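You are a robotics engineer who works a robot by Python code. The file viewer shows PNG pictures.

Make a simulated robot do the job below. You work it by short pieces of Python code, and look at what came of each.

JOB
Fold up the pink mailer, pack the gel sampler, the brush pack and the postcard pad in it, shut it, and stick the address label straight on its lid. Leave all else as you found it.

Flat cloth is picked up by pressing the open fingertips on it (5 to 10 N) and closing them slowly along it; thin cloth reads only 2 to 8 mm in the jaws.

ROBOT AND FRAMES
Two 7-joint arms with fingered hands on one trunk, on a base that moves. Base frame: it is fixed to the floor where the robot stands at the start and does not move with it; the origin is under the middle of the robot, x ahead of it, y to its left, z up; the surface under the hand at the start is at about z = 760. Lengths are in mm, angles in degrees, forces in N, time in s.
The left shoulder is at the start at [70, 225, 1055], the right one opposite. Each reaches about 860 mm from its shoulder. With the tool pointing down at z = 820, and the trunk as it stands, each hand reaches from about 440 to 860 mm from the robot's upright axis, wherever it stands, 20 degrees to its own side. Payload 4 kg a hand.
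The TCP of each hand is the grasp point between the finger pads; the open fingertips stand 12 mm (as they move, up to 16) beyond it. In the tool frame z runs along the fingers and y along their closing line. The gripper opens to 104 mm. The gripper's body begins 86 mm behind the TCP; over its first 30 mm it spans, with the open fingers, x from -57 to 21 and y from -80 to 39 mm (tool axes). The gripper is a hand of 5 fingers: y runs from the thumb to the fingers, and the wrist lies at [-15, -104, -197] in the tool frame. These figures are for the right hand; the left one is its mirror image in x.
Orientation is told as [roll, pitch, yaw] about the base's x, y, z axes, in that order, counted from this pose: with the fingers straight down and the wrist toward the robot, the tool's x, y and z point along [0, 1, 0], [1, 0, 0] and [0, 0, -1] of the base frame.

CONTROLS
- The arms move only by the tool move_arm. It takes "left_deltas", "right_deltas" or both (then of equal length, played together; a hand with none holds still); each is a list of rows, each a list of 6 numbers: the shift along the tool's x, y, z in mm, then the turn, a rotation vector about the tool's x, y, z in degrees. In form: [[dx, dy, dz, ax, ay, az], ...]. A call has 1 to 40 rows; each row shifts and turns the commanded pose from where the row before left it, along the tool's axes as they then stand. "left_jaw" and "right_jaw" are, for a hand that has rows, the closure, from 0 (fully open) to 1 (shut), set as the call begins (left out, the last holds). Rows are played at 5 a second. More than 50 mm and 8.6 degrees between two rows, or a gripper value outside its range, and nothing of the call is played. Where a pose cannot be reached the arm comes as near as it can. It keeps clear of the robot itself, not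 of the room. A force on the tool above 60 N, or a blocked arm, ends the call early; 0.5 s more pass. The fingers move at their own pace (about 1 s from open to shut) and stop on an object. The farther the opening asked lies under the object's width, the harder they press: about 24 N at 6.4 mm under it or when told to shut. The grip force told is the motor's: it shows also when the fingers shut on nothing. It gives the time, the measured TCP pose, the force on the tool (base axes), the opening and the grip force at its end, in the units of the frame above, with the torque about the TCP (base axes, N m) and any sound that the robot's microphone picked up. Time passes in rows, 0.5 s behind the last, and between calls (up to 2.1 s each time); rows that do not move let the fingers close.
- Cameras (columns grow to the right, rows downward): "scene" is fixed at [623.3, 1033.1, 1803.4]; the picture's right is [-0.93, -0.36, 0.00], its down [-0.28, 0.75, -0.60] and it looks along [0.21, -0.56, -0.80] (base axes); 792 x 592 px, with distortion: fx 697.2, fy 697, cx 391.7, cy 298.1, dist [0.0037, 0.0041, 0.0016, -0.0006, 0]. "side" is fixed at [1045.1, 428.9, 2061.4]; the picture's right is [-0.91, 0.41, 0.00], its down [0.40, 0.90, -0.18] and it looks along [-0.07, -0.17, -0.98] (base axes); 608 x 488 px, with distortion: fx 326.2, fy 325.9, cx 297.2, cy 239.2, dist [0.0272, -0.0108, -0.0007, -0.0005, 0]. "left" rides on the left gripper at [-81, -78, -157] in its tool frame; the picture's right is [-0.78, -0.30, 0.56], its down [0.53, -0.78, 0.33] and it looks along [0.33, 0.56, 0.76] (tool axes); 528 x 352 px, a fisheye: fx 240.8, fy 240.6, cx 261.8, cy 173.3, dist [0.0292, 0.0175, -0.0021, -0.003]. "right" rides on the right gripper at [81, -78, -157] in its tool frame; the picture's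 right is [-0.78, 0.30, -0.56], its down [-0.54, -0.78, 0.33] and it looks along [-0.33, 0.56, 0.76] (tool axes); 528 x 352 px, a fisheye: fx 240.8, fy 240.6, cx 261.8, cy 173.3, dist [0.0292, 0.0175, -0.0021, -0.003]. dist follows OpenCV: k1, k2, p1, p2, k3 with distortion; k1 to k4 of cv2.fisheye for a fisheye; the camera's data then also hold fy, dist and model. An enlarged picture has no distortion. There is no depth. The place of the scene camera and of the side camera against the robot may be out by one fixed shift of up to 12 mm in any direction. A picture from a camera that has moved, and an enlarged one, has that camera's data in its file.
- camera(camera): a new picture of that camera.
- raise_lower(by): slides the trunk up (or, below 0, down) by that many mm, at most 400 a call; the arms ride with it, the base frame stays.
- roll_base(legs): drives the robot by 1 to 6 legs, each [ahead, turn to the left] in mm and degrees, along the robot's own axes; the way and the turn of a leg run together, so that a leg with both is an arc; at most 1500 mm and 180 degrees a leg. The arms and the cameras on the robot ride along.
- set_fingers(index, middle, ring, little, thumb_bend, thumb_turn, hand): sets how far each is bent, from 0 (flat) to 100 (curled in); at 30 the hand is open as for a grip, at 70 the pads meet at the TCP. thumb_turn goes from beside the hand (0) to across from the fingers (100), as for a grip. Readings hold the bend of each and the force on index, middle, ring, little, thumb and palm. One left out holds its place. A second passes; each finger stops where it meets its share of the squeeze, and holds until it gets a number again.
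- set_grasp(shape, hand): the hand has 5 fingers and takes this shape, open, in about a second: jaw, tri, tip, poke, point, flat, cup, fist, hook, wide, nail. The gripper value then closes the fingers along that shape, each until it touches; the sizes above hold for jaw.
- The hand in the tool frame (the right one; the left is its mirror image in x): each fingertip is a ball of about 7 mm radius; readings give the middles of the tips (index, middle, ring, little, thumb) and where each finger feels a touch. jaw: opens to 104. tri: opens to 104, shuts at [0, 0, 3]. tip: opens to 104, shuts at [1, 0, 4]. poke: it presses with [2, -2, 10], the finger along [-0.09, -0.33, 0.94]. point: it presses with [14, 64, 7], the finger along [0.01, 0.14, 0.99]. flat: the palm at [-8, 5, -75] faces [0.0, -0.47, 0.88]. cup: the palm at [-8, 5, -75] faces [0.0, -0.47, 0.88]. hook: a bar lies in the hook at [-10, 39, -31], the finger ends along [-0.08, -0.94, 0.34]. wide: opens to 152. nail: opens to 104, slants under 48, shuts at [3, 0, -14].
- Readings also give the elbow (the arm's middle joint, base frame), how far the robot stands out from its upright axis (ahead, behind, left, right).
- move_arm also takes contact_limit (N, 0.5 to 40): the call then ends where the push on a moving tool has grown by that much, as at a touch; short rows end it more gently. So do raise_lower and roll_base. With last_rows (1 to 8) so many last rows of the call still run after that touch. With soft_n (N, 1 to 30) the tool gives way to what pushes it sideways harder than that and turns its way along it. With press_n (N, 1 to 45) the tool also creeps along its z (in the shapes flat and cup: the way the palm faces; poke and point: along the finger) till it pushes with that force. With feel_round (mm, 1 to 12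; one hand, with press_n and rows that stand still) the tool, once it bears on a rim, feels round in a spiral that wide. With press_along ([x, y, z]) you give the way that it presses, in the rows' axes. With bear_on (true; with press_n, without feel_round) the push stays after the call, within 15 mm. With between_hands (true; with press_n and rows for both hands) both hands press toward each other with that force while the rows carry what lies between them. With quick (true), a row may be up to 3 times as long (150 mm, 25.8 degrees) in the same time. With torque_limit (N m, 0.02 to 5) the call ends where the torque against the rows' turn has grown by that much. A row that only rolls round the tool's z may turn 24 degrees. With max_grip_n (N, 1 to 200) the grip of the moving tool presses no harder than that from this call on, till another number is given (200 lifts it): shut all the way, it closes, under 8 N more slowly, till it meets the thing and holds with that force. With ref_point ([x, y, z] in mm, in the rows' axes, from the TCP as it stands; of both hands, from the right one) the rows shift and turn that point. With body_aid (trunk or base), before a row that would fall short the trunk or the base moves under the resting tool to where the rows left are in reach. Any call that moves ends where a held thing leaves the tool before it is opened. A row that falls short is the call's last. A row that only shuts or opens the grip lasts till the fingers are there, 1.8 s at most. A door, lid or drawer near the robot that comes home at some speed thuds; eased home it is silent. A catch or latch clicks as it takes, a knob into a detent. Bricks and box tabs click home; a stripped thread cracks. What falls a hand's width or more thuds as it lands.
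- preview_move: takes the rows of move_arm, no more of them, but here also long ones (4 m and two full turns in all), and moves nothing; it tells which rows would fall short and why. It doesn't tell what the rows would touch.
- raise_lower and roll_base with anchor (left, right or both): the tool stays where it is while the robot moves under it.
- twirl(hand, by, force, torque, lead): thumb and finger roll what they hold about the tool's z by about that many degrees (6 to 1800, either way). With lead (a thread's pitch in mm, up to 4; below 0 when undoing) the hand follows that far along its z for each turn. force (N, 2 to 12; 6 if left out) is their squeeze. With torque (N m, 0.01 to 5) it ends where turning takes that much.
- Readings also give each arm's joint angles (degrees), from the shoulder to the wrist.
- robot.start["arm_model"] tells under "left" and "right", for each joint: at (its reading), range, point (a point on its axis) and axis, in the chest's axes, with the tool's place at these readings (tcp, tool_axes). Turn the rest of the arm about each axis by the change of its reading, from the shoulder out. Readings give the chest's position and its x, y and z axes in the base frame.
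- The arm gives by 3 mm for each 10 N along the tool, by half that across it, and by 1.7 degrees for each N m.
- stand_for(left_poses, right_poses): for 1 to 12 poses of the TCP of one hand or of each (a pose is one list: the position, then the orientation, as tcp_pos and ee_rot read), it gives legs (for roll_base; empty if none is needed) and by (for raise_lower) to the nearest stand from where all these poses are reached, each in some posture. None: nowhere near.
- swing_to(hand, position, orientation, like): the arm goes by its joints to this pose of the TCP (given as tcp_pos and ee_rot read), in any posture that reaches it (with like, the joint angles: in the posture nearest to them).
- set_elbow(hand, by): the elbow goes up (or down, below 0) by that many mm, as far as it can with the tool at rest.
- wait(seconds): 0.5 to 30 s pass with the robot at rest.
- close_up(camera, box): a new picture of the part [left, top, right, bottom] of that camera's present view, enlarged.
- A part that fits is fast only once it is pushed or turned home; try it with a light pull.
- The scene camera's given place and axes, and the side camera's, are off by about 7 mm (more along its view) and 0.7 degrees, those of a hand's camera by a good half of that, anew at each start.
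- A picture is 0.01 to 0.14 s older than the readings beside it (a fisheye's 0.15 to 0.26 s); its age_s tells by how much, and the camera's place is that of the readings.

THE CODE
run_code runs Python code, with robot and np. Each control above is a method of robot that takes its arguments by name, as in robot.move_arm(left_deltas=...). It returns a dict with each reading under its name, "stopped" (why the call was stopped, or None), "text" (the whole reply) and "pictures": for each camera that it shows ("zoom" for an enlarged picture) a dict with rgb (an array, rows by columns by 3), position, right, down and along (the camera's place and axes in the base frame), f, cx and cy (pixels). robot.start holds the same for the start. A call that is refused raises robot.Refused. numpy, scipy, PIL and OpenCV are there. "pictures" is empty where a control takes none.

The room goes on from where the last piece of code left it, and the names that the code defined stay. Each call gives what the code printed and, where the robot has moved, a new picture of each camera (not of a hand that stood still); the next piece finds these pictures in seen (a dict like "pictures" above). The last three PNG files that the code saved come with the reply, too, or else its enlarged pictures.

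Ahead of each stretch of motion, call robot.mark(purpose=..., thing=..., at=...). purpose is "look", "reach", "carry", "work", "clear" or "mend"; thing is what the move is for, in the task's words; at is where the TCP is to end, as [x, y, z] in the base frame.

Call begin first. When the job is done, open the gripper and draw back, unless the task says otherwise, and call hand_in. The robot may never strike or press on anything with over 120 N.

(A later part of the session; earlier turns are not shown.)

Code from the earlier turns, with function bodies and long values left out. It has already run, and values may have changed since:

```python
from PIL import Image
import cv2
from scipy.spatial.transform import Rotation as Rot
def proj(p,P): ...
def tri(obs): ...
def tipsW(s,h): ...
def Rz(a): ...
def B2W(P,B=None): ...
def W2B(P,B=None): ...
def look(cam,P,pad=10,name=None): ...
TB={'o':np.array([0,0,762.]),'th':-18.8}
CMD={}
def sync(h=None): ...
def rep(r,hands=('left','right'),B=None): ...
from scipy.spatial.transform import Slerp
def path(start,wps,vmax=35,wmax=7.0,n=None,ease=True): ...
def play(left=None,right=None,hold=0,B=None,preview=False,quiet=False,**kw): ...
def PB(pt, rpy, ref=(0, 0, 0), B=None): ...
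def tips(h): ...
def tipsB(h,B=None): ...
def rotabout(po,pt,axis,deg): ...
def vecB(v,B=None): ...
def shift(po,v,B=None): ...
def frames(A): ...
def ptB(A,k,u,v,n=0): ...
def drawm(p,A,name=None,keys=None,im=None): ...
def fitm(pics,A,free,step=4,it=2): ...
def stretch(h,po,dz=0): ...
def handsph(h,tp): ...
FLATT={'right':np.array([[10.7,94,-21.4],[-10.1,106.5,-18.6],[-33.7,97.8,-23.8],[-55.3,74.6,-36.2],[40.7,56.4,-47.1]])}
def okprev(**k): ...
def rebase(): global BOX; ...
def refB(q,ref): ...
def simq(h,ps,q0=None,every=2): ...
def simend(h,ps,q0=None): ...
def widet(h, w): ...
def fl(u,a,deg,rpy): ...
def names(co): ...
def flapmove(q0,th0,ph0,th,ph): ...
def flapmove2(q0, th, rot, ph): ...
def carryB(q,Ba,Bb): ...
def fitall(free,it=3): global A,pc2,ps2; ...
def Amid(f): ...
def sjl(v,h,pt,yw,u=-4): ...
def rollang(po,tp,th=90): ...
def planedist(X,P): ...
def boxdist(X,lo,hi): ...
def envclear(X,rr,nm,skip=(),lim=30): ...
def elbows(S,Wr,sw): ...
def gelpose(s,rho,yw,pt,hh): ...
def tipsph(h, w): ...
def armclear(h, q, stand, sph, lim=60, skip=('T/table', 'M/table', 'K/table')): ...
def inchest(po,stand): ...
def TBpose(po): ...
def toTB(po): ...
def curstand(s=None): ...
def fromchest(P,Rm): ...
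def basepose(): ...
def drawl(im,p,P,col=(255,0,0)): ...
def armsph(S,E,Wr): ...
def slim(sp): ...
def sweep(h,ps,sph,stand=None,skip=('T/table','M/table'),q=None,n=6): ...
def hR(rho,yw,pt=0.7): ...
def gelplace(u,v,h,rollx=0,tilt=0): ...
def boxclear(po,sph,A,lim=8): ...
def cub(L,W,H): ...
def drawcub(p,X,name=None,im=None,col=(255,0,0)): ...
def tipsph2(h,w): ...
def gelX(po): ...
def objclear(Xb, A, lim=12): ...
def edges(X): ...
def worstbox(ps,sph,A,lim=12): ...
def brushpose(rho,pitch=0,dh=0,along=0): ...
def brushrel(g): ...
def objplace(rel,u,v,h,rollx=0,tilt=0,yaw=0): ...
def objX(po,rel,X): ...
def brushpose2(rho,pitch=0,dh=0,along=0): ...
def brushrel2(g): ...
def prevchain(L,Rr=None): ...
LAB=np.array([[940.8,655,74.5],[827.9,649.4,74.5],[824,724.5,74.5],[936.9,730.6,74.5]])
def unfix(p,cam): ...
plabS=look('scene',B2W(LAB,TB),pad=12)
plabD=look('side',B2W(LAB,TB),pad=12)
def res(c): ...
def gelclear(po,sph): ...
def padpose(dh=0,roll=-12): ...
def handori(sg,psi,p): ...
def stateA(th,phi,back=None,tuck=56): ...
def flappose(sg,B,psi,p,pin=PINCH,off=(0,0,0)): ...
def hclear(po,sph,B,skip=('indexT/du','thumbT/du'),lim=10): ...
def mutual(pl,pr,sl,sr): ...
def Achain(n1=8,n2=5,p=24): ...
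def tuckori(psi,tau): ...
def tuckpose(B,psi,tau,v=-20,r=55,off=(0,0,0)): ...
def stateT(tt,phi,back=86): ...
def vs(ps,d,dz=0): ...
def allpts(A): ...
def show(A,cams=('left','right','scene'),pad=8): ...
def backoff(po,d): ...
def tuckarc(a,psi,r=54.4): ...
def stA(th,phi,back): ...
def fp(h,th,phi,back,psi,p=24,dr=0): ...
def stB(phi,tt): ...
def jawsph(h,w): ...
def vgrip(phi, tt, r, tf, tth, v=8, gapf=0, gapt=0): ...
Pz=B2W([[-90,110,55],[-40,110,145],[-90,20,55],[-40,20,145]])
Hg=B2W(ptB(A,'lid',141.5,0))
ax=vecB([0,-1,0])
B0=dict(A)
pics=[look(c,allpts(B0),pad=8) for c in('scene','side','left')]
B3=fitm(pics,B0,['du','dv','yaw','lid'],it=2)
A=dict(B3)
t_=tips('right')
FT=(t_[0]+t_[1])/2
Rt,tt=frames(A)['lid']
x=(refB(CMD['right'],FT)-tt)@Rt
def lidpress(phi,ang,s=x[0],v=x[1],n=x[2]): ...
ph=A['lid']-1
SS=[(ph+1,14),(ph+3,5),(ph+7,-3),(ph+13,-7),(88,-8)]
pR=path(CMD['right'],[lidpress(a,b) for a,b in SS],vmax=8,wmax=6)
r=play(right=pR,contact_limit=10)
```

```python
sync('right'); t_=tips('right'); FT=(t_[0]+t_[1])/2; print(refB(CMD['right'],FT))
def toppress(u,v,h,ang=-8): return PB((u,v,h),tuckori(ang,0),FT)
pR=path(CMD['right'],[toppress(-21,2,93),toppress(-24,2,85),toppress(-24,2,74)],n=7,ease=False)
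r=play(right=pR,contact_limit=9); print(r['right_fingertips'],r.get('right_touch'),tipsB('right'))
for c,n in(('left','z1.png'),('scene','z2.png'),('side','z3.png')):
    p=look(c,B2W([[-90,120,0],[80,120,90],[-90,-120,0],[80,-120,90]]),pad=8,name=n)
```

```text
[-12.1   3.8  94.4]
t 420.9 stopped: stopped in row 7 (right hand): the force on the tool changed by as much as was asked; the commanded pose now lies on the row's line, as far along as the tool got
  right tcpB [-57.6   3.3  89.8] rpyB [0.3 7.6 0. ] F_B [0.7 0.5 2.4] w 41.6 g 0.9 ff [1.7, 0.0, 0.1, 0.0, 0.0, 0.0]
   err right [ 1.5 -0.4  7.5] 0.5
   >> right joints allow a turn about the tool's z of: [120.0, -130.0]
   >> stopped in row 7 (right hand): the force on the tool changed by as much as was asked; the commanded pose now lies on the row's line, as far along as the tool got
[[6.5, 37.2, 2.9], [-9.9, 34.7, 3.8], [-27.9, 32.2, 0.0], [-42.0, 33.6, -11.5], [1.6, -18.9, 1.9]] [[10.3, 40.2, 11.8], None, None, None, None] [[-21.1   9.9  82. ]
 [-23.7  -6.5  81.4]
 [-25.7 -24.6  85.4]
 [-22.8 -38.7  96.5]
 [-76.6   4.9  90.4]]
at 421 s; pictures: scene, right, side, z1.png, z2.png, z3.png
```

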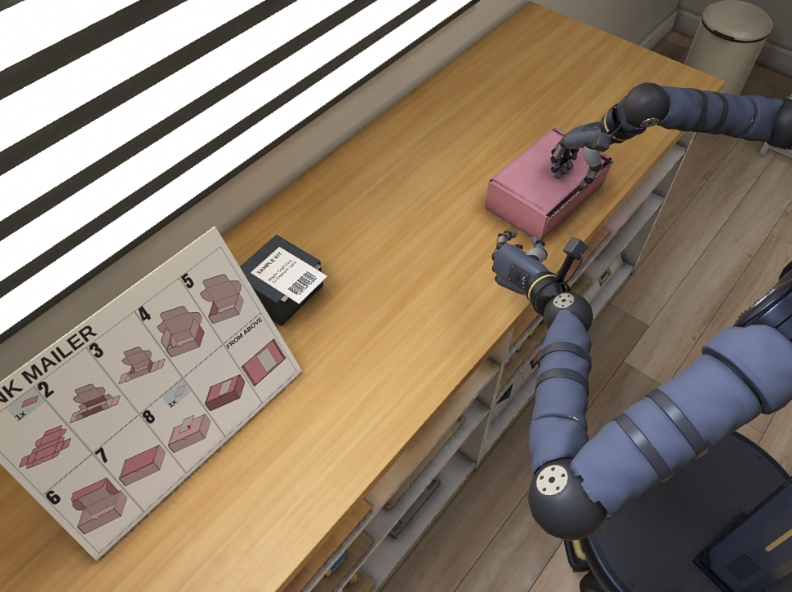

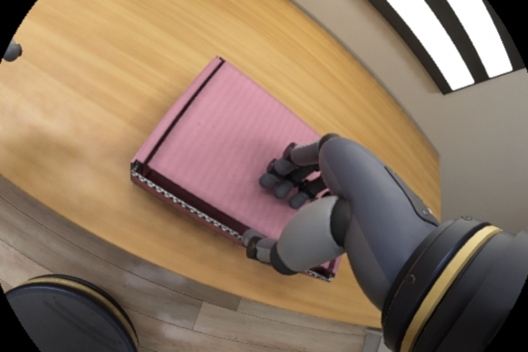

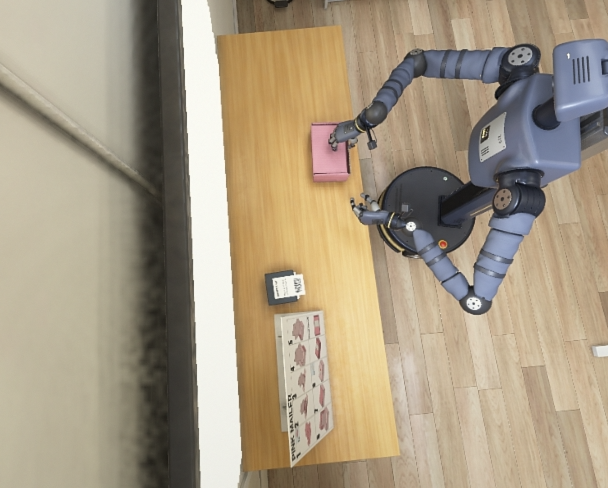

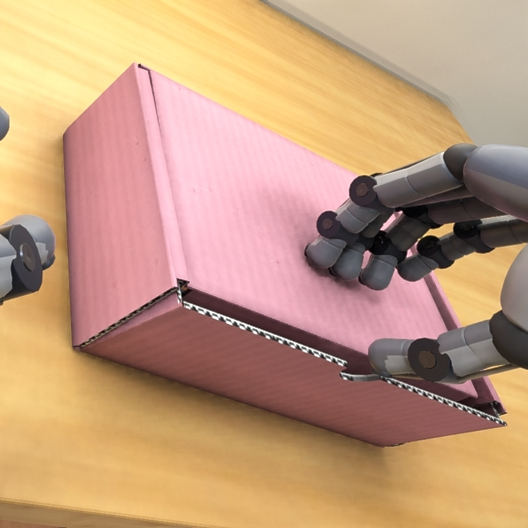

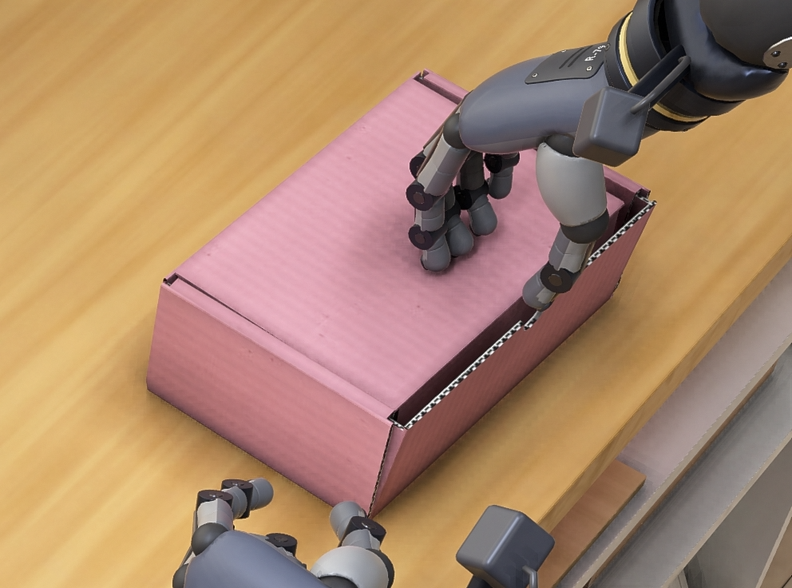

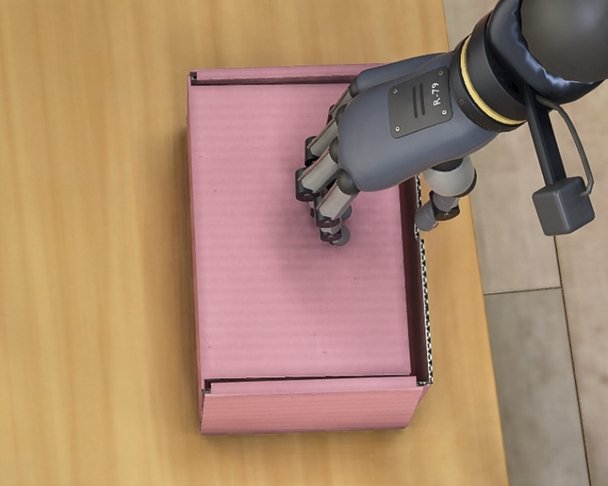

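```python
B0=stB(91,82); B0['front']=84
pics=[look(c,allpts(B0),pad=8) for c in('scene','side','left')]
for p,n in zip(pics[:2],('z1.png','z2.png')): drawm(p,B0,n,keys=('front','back','spL','spR','lid'))
plab2=look('left',B2W(np.vstack([LAB,[[857,630,0],[857,754,0],[971,630,0]]]),TB),pad=4); im=np.ascontiguousarray(plab2['rgb']).copy(); cv2.polylines(im,[np.round(proj(plab2,B2W(LAB,TB))*8).astype('int32')],True,(255,0,0),1,cv2.LINE_AA,3); Image.fromarray(im).save('z3.png')
```

```text
at 421 s; pictures: z1.png, z2.png, z3.png
```

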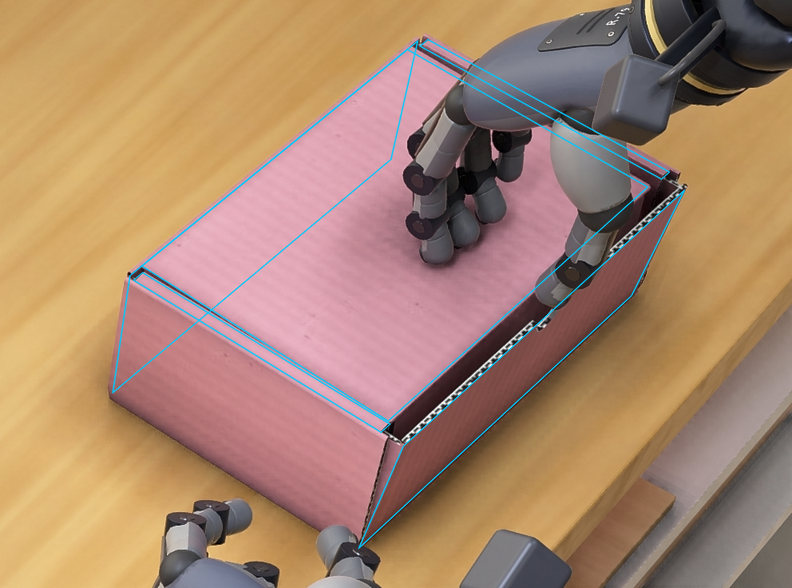

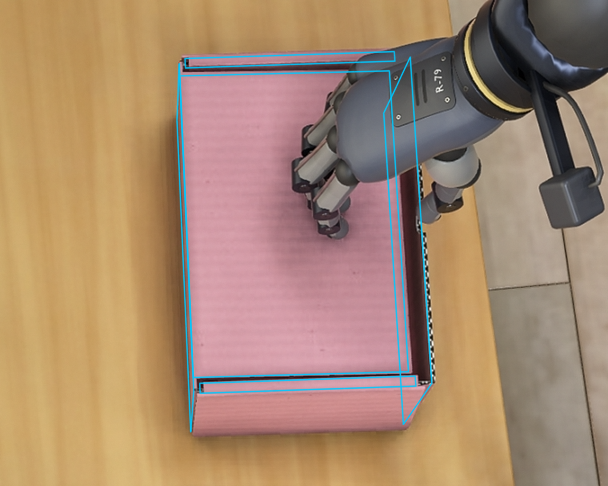

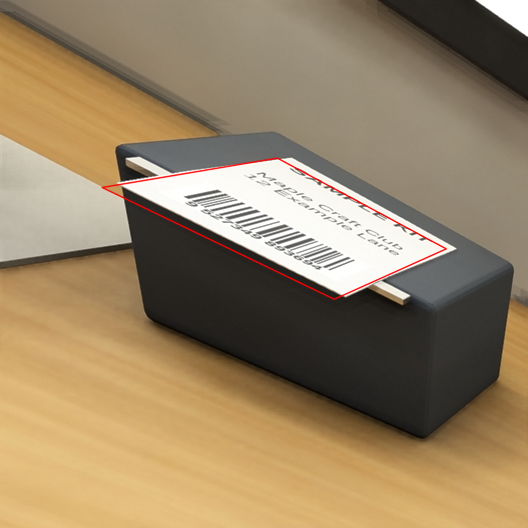

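```python
A=stB(91,82); A['front']=84
LC=LAB.mean(0); LYAW=2.84; LL,LW=113.1,75.4
def labgrip(d=9,pit=24,dh=0,dv=0):
    c=LC+Rz(LYAW)@np.array([-LL/2+d,dv,dh]); return PB(c,Rz(LYAW)@tuckori(90-pit,0),(0,-2,3.5),TB)
gLab=labgrip(); preL=backoff(gLab,70)
print(toTB(gLab)[0],toTB(preL)[0],stretch('left',gLab))
sl=Slerp([0,1],Rot.from_matrix([CMD['left'][1],preL[1]]))
pL=path(CMD['left'],[(B2W([665,560,140],TB),sl(0.6).as_matrix()),preL],vmax=33,wmax=7.5)
ok,w,q,pts=sweep('left',pL+path(preL,[gLab],n=4),jawsph('left',30),skip=()); print(len(pL),ok,w,np.round(q)); simq('left',pL+[gLab],every=3)
Rw=PB((35,-190,150),(10,-10,55))
pR=path(CMD['right'],[shift(CMD['right'],[0,-3,35]),Rw],vmax=30); simq('right',pR,every=4)
# later: placing pose
def labplace(u,v,h,pit,yaw=0): return PB((u,v,h),Rz(yaw)@tuckori(90-pit,0),(0,-2,3.5))
chain=pL+[gLab]+path(gLab,[shift(gLab,[-80,0,60],TB),labplace(-70,200,150,18),labplace(-44,0,95,24)],n=12)
print(prevchain(chain,pR).split('\n')[0]); print(simend('left',chain))
```

```text
[832.5 687.4  77.8] [768.7 684.2 106.2] 555.2665937087852
14 True [('thumbT/disp', 7), ('thumbD/disp', 9), ('indexT/disp', 13), ('middleT/disp', 13), ('ringT/disp', 14), ('thumbM/disp', 14)] [ 26.  54. -44.  67. -87. -40. 152.]
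0 True [12, 67, -42, 129, -14, -35, 149]
3 True [9, 76, -39, 131, -22, -42, 146]
6 True [7, 80, -39, 126, -35, -48, 143]
9 True [7, 78, -39, 113, -49, -50, 139]
12 True [13, 67, -40, 91, -70, -47, 141]
14 True [26, 54, -43, 67, -87, -39, 152]
0 True [63, 20, -63, 95, 41, -90, 53]
4 True [63, 28, -57, 96, 54, -79, 31]
8 True [64, 33, -48, 73, 84, -71, -21]
11 True [73, 25, -45, 37, 96, -82, -58]
every row is in reach
(True, 13, [23, 2, -61, 88, -81, -69, 87])
at 421 s; pictures: scene, side
```

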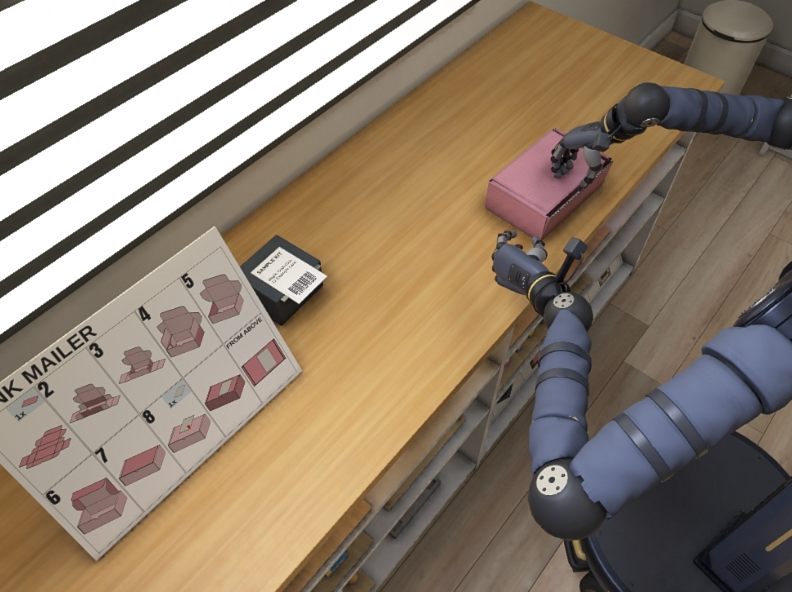

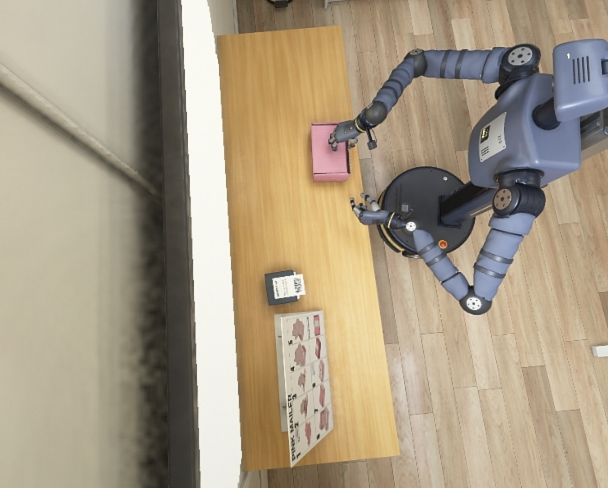

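```python
print(FLATT)
FL=np.array(FLATT,float); FL=FL if FL[0,0]>0 else FL*[-1,1,1]
def flatori(yaw,inc,roll=0):
    # inc: slope of the fingers down toward their tips
    return Rz(yaw)@Rot.from_euler('x',roll,degrees=True).as_matrix()@tuckori(28-inc,0)
for inc in (5,12,20,30):
    Rm=flatori(0,inc); print(inc,((FL-FL[1])@Rm.T).round(1).tolist(),((np.array([[-15,-104,-197],[-8,5,-75]])-FL[1])@Rm.T).round())
fs=handsph('right',FL)
for yaw in (50,60,70):
    pin=PB((50,0,82),flatori(yaw,20),FL[1]); print(yaw,round(stretch('right',pin)),mutual(labplace(-44,0,95,24),pin,jawsph('left',3),fs),W2B(pin[0]+FL@pin[1].T).round().tolist(),simend('right',path(CMD['right'],[shift(pin,[-40,-90,60]),pin])))
```

```text
{'right': array([[ 10.7,  94. , -21.4],
       [-10.1, 106.5, -18.6],
       [-33.7,  97.8, -23.8],
       [-55.3,  74.6, -36.2],
       [ 40.7,  56.4, -47.1]]), 'left': array([[-10.7,  94. , -21.4],
       [ 10.1, 106.5, -18.6],
       [ 33.7,  97.8, -23.8],
       [ 55.3,  74.6, -36.2],
       [-40.7,  56.4, -47.1]])}
Traceback (most recent call last):
  File "code232", line 2, in <module>
    FL=np.array(FLATT,float); FL=FL if FL[0,0]>0 else FL*[-1,1,1]
TypeError: float() argument must be a string or a real number, not 'dict'
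at 421 s; pictures: none, as the robot has not moved
```

```python
FL=FLATT['right']
def flatori(yaw,inc,roll=0):
    return Rz(yaw)@Rot.from_euler('x',roll,degrees=True).as_matrix()@tuckori(28-inc,0)
for inc in (5,12,20,30):
    Rm=flatori(0,inc); print(inc,((FL-FL[1])@Rm.T).round(1).tolist(),((np.array([[-15,-104,-197],[-8,5,-75]])-FL[1])@Rm.T).round())
fs=handsph('right',FL)
for yaw in (50,60,70):
    pin=PB((50,0,82),flatori(yaw,20),FL[1]); print(yaw,round(stretch('right',pin)),mutual(labplace(-44,0,95,24),pin,jawsph('left',3),fs),W2B(pin[0]+FL@pin[1].T).round().tolist(),simend('right',path(CMD['right'],[shift(pin,[-40,-90,60]),pin])))
```

```text
5 [[-12.6, 20.8, -2.3], [0.0, 0.0, 0.0], [-10.0, -23.6, 1.4], [-36.2, -45.2, 3.7], [-57.3, 50.8, 6.7]] [[-263.   -5.   82.]
 [-115.    2.   12.]]
12 [[-12.8, 20.8, -0.8], [0.0, 0.0, 0.0], [-9.8, -23.6, 2.6], [-35.5, -45.2, 8.1], [-56.0, 50.8, 13.6]] [[-252.   -5.  113.]
 [-113.    2.   26.]]
20 [[-12.8, 20.8, 1.0], [0.0, 0.0, 0.0], [-9.3, -23.6, 3.9], [-34.0, -45.2, 13.0], [-53.6, 50.8, 21.3]] [[-233.   -5.  147.]
 [-108.    2.   42.]]
30 [[-12.4, 20.8, 3.2], [0.0, 0.0, 0.0], [-8.5, -23.6, 5.5], [-31.3, -45.2, 18.7], [-49.1, 50.8, 30.2]] [[-204.   -5.  186.]
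 [ -99.    2.   60.]]
50 509 (3, np.str_('indexT'), 'thumbT') [[26.0, 4.0, 83.0], [50.0, 0.0, 82.0], [62.0, -22.0, 86.0], [63.0, -55.0, 95.0], [-23.0, -8.0, 103.0]] (True, 28, [54, 34, -57, 82, 78, -54, -26])
60 545 (11, np.str_('indexT'), 'thumbT') [[26.0, -1.0, 83.0], [50.0, -0.0, 82.0], [66.0, -20.0, 86.0], [72.0, -52.0, 95.0], [-21.0, -21.0, 103.0]] (True, 28, [57, 30, -55, 71, 88, -61, -45])
70 583 (23, np.str_('indexT'), 'thumbT') [[26.0, -5.0, 83.0], [50.0, 0.0, 82.0], [69.0, -17.0, 86.0], [81.0, -47.0, 95.0], [-16.0, -33.0, 103.0]] (True, 29, [61, 25, -53, 56, 94, -70, -63])
at 421 s; pictures: none, as the robot has not moved
```

```python
pin=PB((52,0,82),flatori(62,18,-5),FL[0]); print(W2B(pin[0]+FL@pin[1].T).round().tolist())
Rw=shift(pin,[-20,-125,70]); print(W2B(Rw[0]),round(stretch('right',Rw)))
sync('right')
pR=path(CMD['right'],[shift(CMD['right'],[0,-3,40]),Rw],n=14)
print(worstbox(pR[1:],jawsph('right',42),A,lim=30),simend('right',pR)); okprev(left=pL,right=pR)
robot.mark(purpose='reach',thing='address label',at=gLab[0].round().tolist())
r=play(left=pL,right=pR,left_jaw=0.4,right_jaw=0.2)
print(r['left_joint angles'],r['left_elbow'])
plab3=look('left',B2W(np.vstack([LAB,[[857,630,0],[857,754,0]]]),TB),pad=8); im=np.ascontiguousarray(plab3['rgb']).copy(); cv2.polylines(im,[np.round(proj(plab3,B2W(LAB,TB))*8).astype('int32')],True,(255,0,0),1,cv2.LINE_AA,3); Image.fromarray(im).save('z1.png')
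for c,n in(('scene','z2.png'),('side','z3.png')):
    p=look(c,B2W([[-90,120,0],[80,120,90],[-90,-120,0],[80,-120,90]]),pad=8); drawm(p,A,n,keys=('front','spL','spR','lid'))
```

```text
[[52.0, 0.0, 82.0], [76.0, 2.0, 83.0], [92.0, -18.0, 89.0], [99.0, -50.0, 99.0], [5.0, -22.0, 98.0]]
[   2.6 -210.   115.7] 569
[] (True, 23, [62, 38, -48, 62, 98, -71, -63])
t 424.3 stopped: None
  left tcpB [ 64.1 532.7 107.9] rpyB [ -0.  -66.1   6.6] F_B [-0.3 -0.2 -0.6] w 62.4 g 0.0 ff [0.1, 0.0, 0.0, 0.0, 0.0, 0.0]
  right tcpB [   1.  -209.6  115.8] rpyB [-4.9 -9.3 62.9] F_B [-0.6  0.7 -0.9] w 82.6 g 0.1 ff [0.1, 0.0, 0.0, 0.0, 0.0, 0.0]
   err left [-2.9  0.8  1.7] 0.3
   err right [-1.5  0.4  0.1] 0.7
   >> left joints allow a turn about the tool's z of: [80.0, -310.0]
   >> right joints allow a turn about the tool's z of: [210.0, -40.0]
[12.6, 65.8, -38.8, 88.6, -73.1, -46.7, 140.8] [528.3, 663.7, 983.2]
at 424 s; pictures: scene, right, left, side, z1.png, z2.png, z3.png
```

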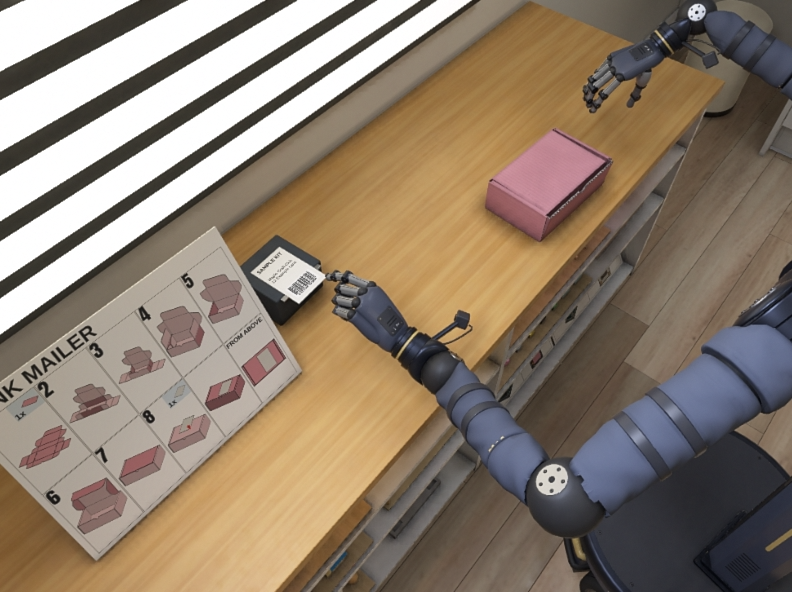

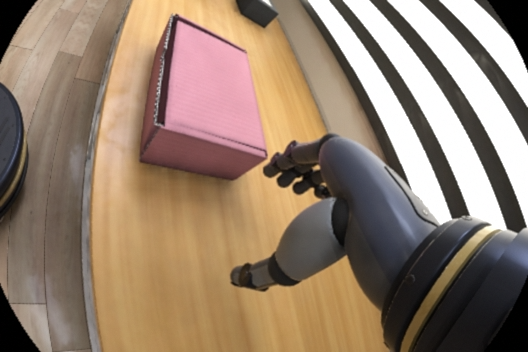

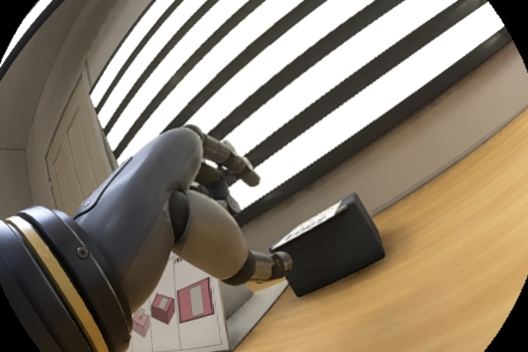

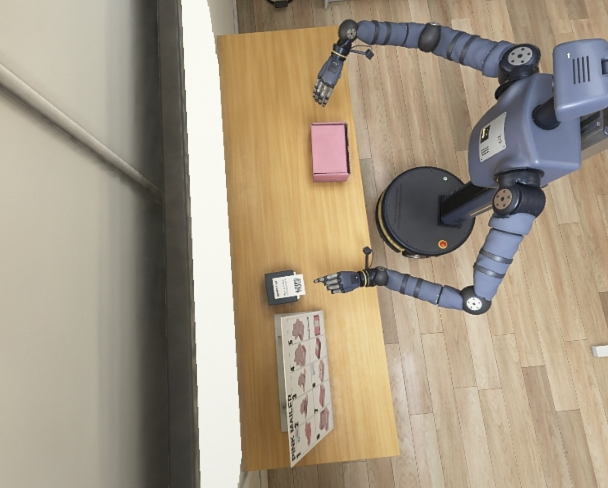

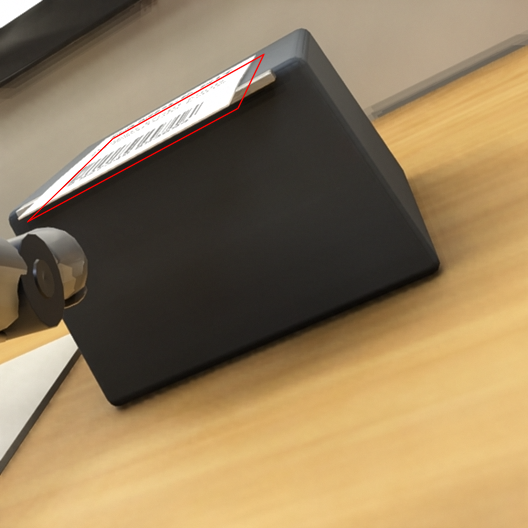

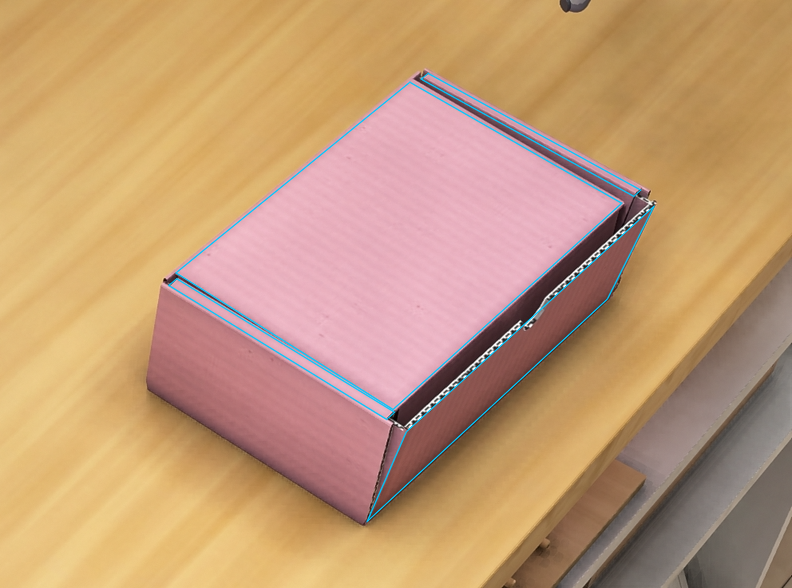

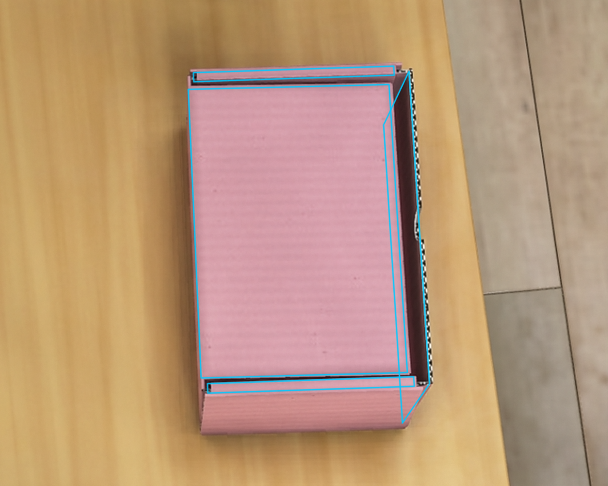

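```python
for nm_,a,b,c in(('nearR',(231,104),(674,300),(438,120)),('nearL',(18,219),(469,500),(468,321)),('farR',(254,54),(326,88),(140,163))):
    X,e=tri([(plab3,a),(plabS,b),(plabD,c)]); print(nm_,W2B(X,TB),e)
r=rep(robot.set_grasp(shape='tri',hand='left'),('left',)); print(r['left_fingertips'])
tw=tipsW(r,'left'); pf=look('left',tw[[0,1,4]],pad=22); im=np.ascontiguousarray(pf['rgb']).copy(); d=np.linalg.norm(tw-pf['position'],axis=1)
for i in (0,1,4): cv2.circle(im,tuple(np.round(proj(pf,tw[i])[0]).astype(int).tolist()),int(7*pf['f']/d[i]),(255,0,0),1)
Image.fromarray(im).save('z1.png')
```

```text
nearR [827.5 649.9  76.1] [0.4, 0.3, 0.5]
nearL [823.3 725.5  76.4] [1.0, 0.3, 1.0]
farR [940.1 656.4  76.4] [1.7, 0.4, 1.6]
t 425.2 stopped: None
  left tcpB [ 64.  532.7 108.1] rpyB [ -0.1 -66.    6.7] F_B [ 0.2 -0.  -0.1] w 93.4 g 0.2 ff [0.1, 0.1, 0.0, 0.0, 0.0, 0.1]
[[-8.7, 58.9, 2.9], [9.3, 52.4, 5.0], [25.0, -7.1, -56.4], [35.6, -7.8, -62.4], [-0.4, -59.1, 1.0]]
at 425 s; pictures: scene, left, side, z1.png
```

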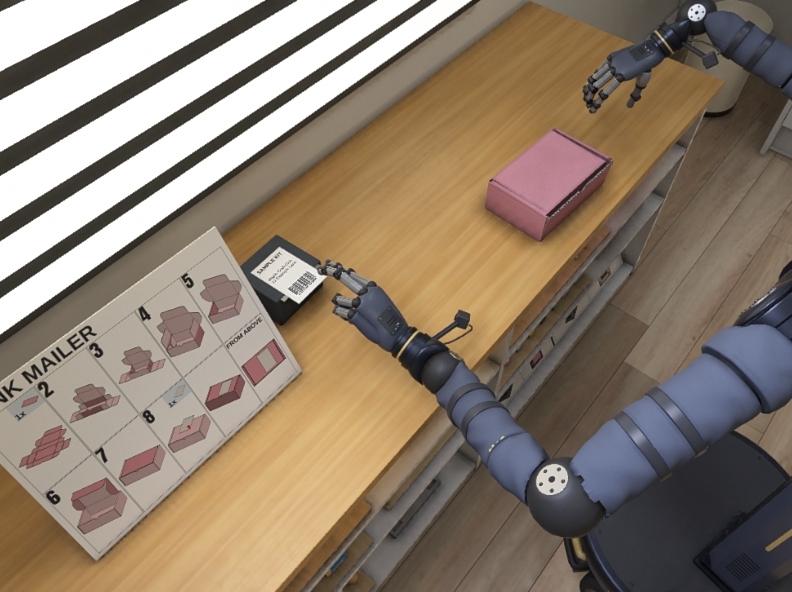

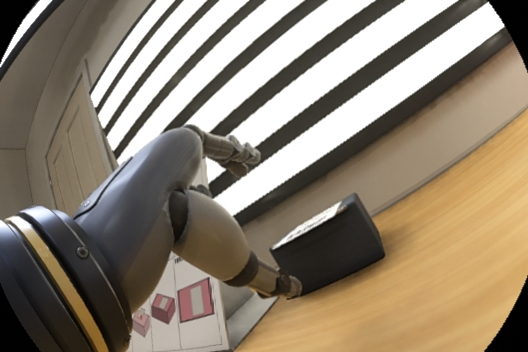

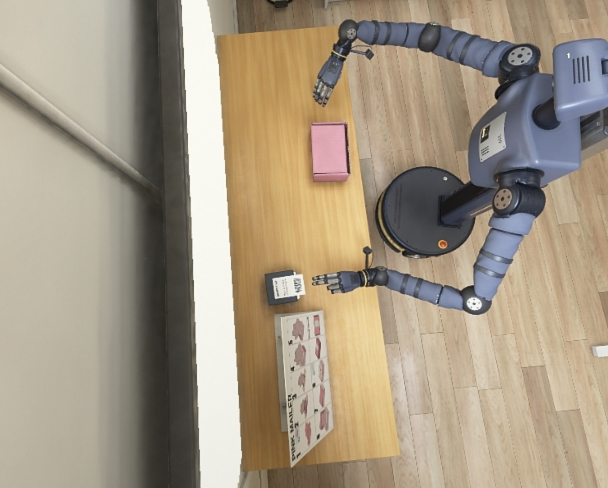

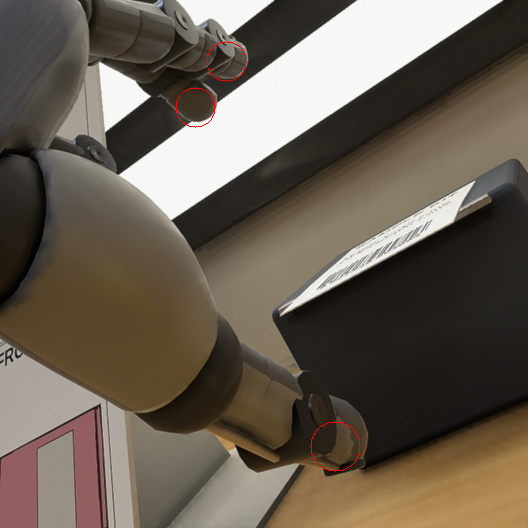

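```python
LAB[:,2]=75.7; LC=LAB.mean(0)
gLab=labgrip(d=10.5)
pL=path(CMD['left'],[gLab],n=7); okprev(left=pL)
r=play(left=pL,left_jaw=0.68,hold=1); print(r['left_fingertips'],W2B(tipsW(r,'left'),TB),r['left_elbow'])
tw=tipsW(r,'left')
pf=look('left',np.vstack([tw[[0,1,4]],B2W(LAB[1:3],TB)]),pad=15); im=np.ascontiguousarray(pf['rgb']).copy(); cv2.polylines(im,[np.round(proj(pf,B2W(LAB,TB))*8).astype('int32')],True,(255,0,0),1,cv2.LINE_AA,3); Image.fromarray(im).save('z1.png')
look('scene',np.vstack([tw[[0,1,4]],B2W(LAB,TB)]),pad=14,name='z2.png'); look('side',np.vstack([tw[[0,1,4]],B2W(LAB,TB)]),pad=14,name='z3.png')
```

```text
t 429.5 stopped: None
  left tcpB [129.6 541.1  78.1] rpyB [ -0.  -66.    6.6] F_B [-0.6  0.4  0.9] w 30.6 g 0.0 ff [0.0, 0.0, 0.0, 0.1, 0.1, 0.1]
   err left [-2.4  2.  -0.9] 0.3
   >> left joints allow a turn about the tool's z of: [80.0, -300.0]
[[-8.2, 22.4, 3.3], [8.4, 24.2, 3.7], [24.8, -7.9, -55.1], [36.1, -8.1, -61.3], [0.1, -24.2, 3.6]] [[844.3 682.1  97.2]
 [844.5 698.7  98.7]
 [776.9 711.5  93.3]
 [770.6 722.5  95.6]
 [825.2 689.4  54.5]] [555.6, 605.8, 948.1]
at 429 s; pictures: scene, left, side, z1.png, z2.png, z3.png
```

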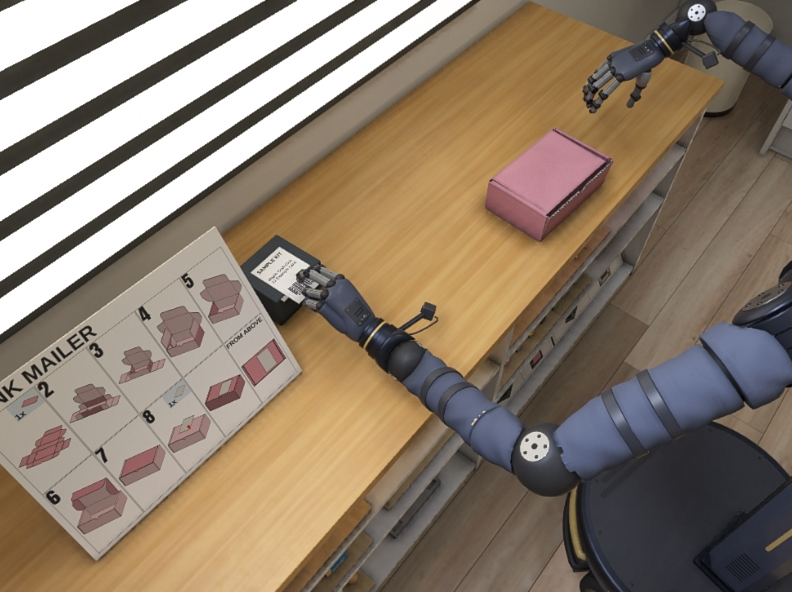

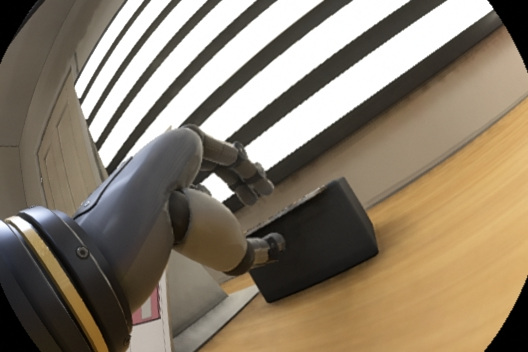

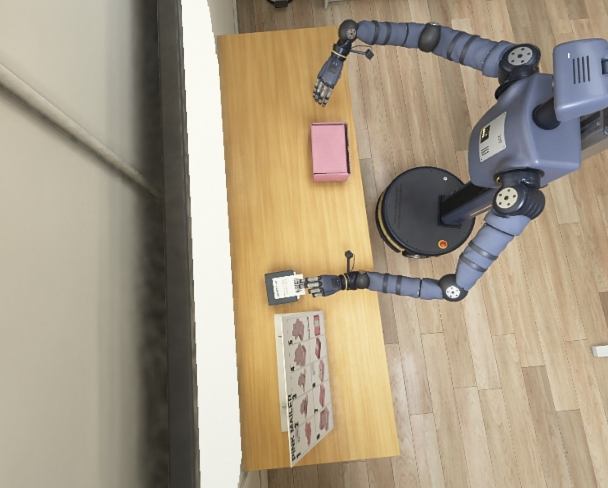

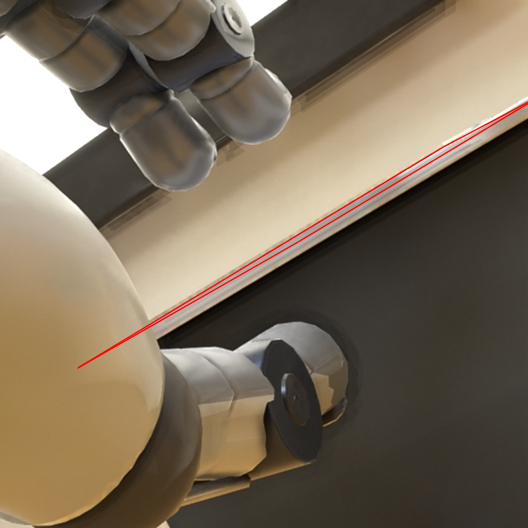

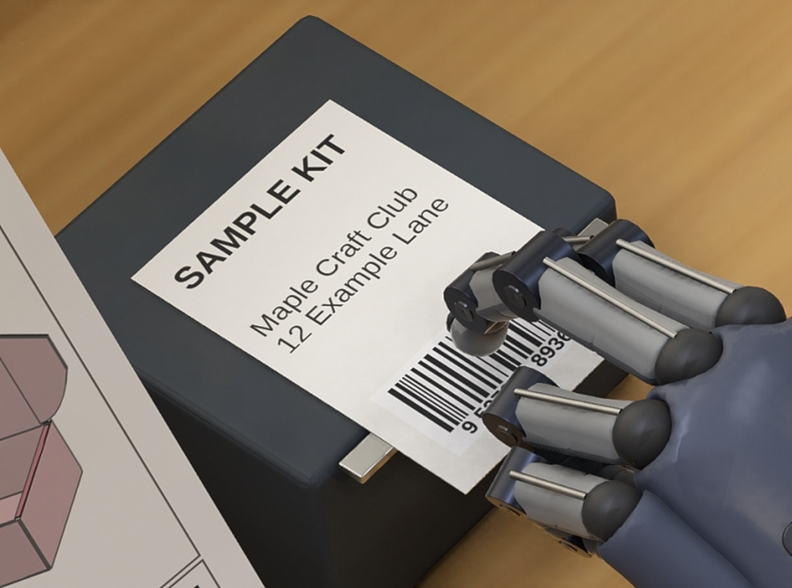

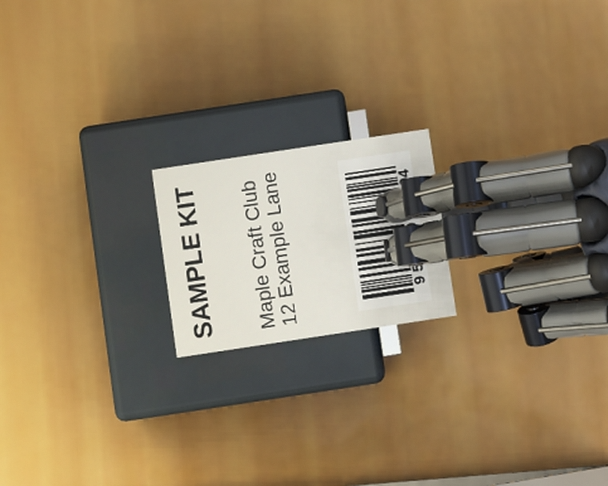

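```python
c0=shift(CMD['left'],[3,-1.5,0.3],TB)
r=play(left=[c0]*4,left_jaw=1.0,max_grip_n=9)
if not r['stopped'] and (r['left_width']>3 or r['left_finger forces'][4]<3): r=play(left=[c0],left_jaw=1.0)
print(r['left_fingertips'],r.get('left_touch'),W2B(tipsW(r,'left'),TB),r['left_wrist_torque'])
tw=tipsW(r,'left')
pf=look('left',np.vstack([tw[[0,1,4]],B2W(LAB,TB)]),pad=15,name='z1.png')
for c,n in(('scene','z2.png'),('side','z3.png')):
    p=look(c,np.vstack([tw[[0,1,4]],B2W(LAB,TB)]),pad=14); im=np.ascontiguousarray(p['rgb']).copy(); cv2.polylines(im,[np.round(proj(p,B2W(LAB,TB))*8).astype('int32')],True,(255,0,0),1,cv2.LINE_AA,3); Image.fromarray(im).save(n)
```

```text
t 430.8 stopped: None
  left tcpB [132.4 539.9  78.2] rpyB [ -0.  -66.1   6.7] F_B [ 0.6 -0.4  0.9] w 0.1 g 6.8 ff [1.4, 1.4, 0.1, 0.0, 1.9, 0.1]
   left_mean force [0.2, -0.06, 0.14]
   right_mean force [0.09, 0.12, 0.11]
   err left [-2.7  2.1 -1.1] 0.4
   >> left joints allow a turn about the tool's z of: [80.0, -300.0]
t 431.5 stopped: None
  left tcpB [131.9 540.1  80.4] rpyB [ -0.1 -66.2   6.8] F_B [1.7 0.4 3.1] w 0.1 g 9.5 ff [6.1, 4.0, 0.0, 0.0, 6.8, 0.1]
   left_mean force [0.77, 0.05, 1.84]
   right_mean force [0.12, 0.18, 0.05]
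   err left [-3.2  2.3  1.1] 0.4
   >> left joints allow a turn about the tool's z of: [80.0, -300.0]
[[-9.1, 3.2, 4.9], [8.0, 4.1, 4.1], [25.3, -7.4, -61.2], [36.6, -8.1, -65.5], [0.2, -8.4, 2.8]] [[-10.4, 0.1, 6.5], [7.3, 0.0, 7.1], None, None, [0.4, -3.6, -1.0]] [[840.3 679.7  81.4]
 [839.  696.8  82.5]
 [773.7 710.5  98.3]
 [768.9 721.5  99.4]
 [833.2 688.7  71.6]] [-0.05, -0.09, 0.02]
at 431 s; pictures: scene, left, side, z1.png, z2.png, z3.png
```

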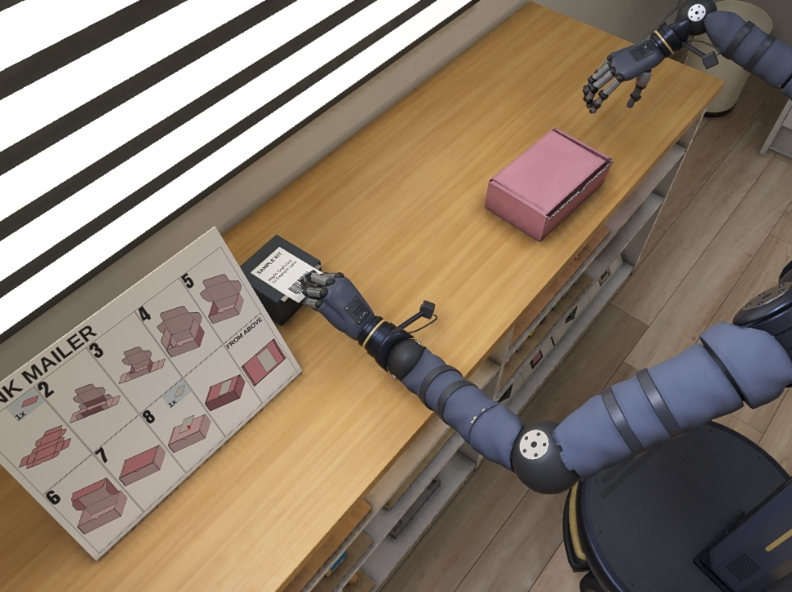

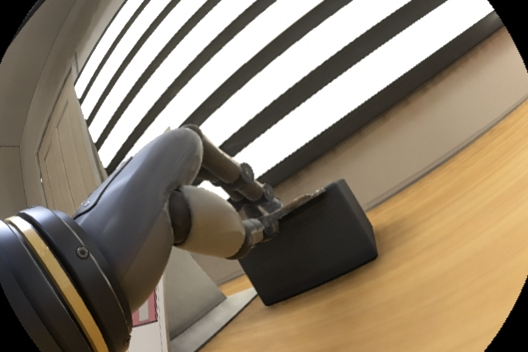

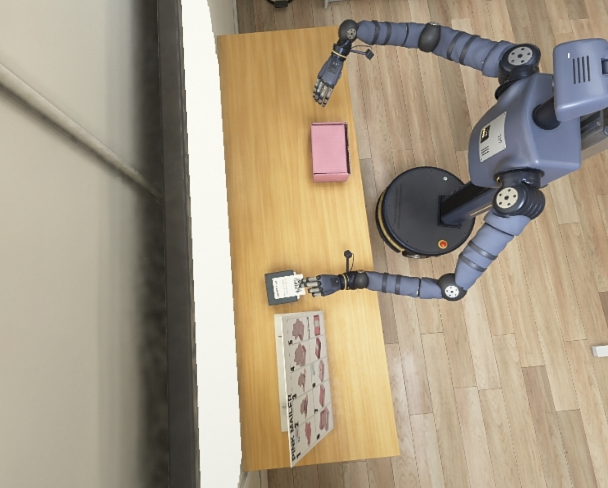

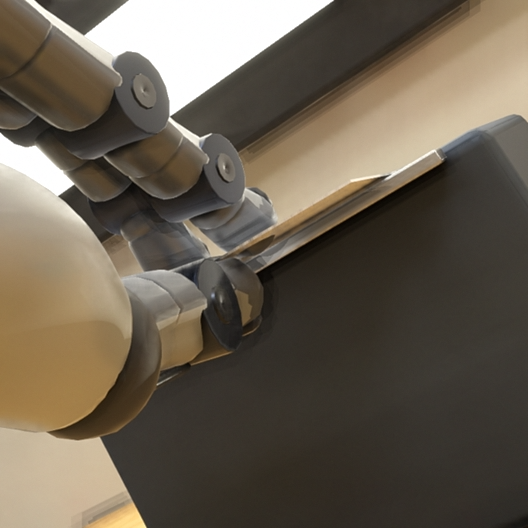

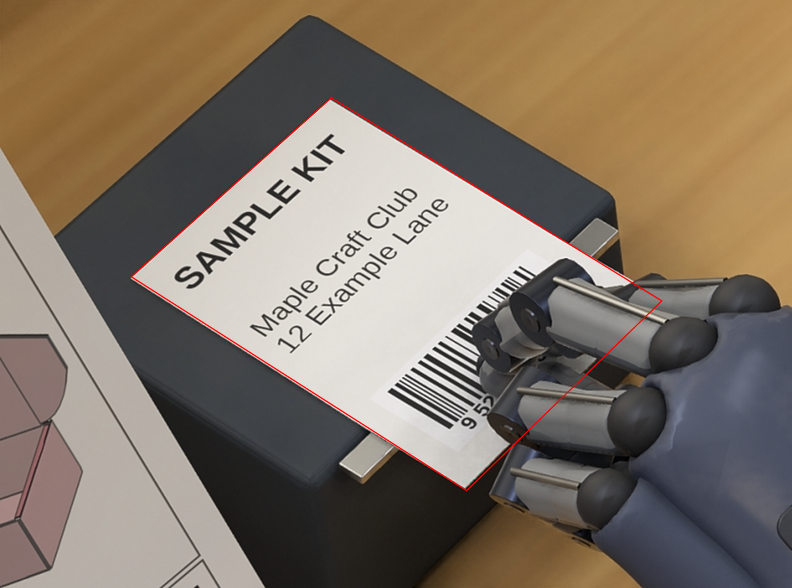

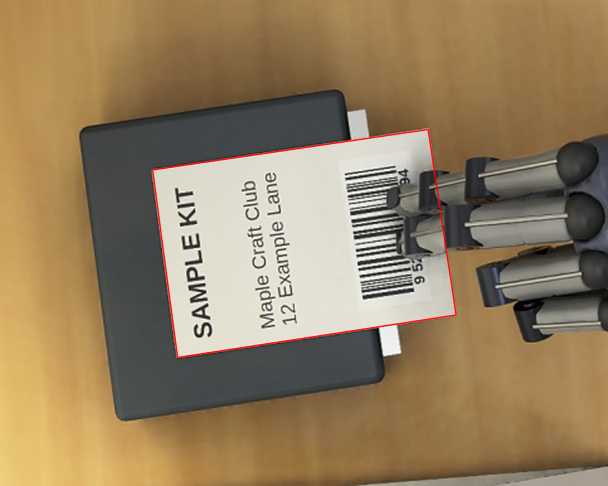

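```python
def labpose(du,dh,pit):
    c=LC+Rz(LYAW)@np.array([-LL/2+13.5+du,-1.5,dh]); return PB(c,Rz(LYAW)@tuckori(90-pit,0),(0,-2,3.5),TB)
pL=path(CMD['left'],[labpose(-1.5,12,23),labpose(-6,28,21),labpose(-22,55,18)],n=8); okprev(left=pL)
robot.mark(purpose='work',thing='address label',at=pL[-1][0].round().tolist())
r=play(left=pL,contact_limit=7); print(r['left_fingertips'],r.get('left_touch'),r['left_wrist_torque'])
tw=tipsW(r,'left'); Pq=np.vstack([tw[[0,1,4]],B2W(LAB,TB),B2W(LAB+[0,0,50],TB)])
qa=look('left',Pq,pad=15,name='z1.png'); qb=look('scene',Pq,pad=14,name='z2.png'); qc=look('side',Pq,pad=14,name='z3.png')
```

```text
t 434.9 stopped: None
  left tcpB [109.9 537.  132.7] rpyB [  0.3 -71.9   6.3] F_B [ 0.5  0.4 -0.3] w 0.1 g 9.3 ff [3.9, 3.4, 0.1, 0.1, 7.5, 0.0]
   err left [-3.1  1.5 -1. ] 0.3
   >> left joints allow a turn about the tool's z of: [80.0, -310.0]
[[-8.7, 3.7, 4.0], [8.0, 4.1, 4.1], [25.1, -5.6, -66.5], [37.3, -5.4, -70.3], [0.2, -8.4, 2.8]] [[-8.8, -2.2, 3.7], [8.6, -1.0, 3.3], None, None, [-0.4, -2.1, 3.8]] [-0.03, 0.0, -0.06]
at 435 s; pictures: scene, left, side, z1.png, z2.png, z3.png
```

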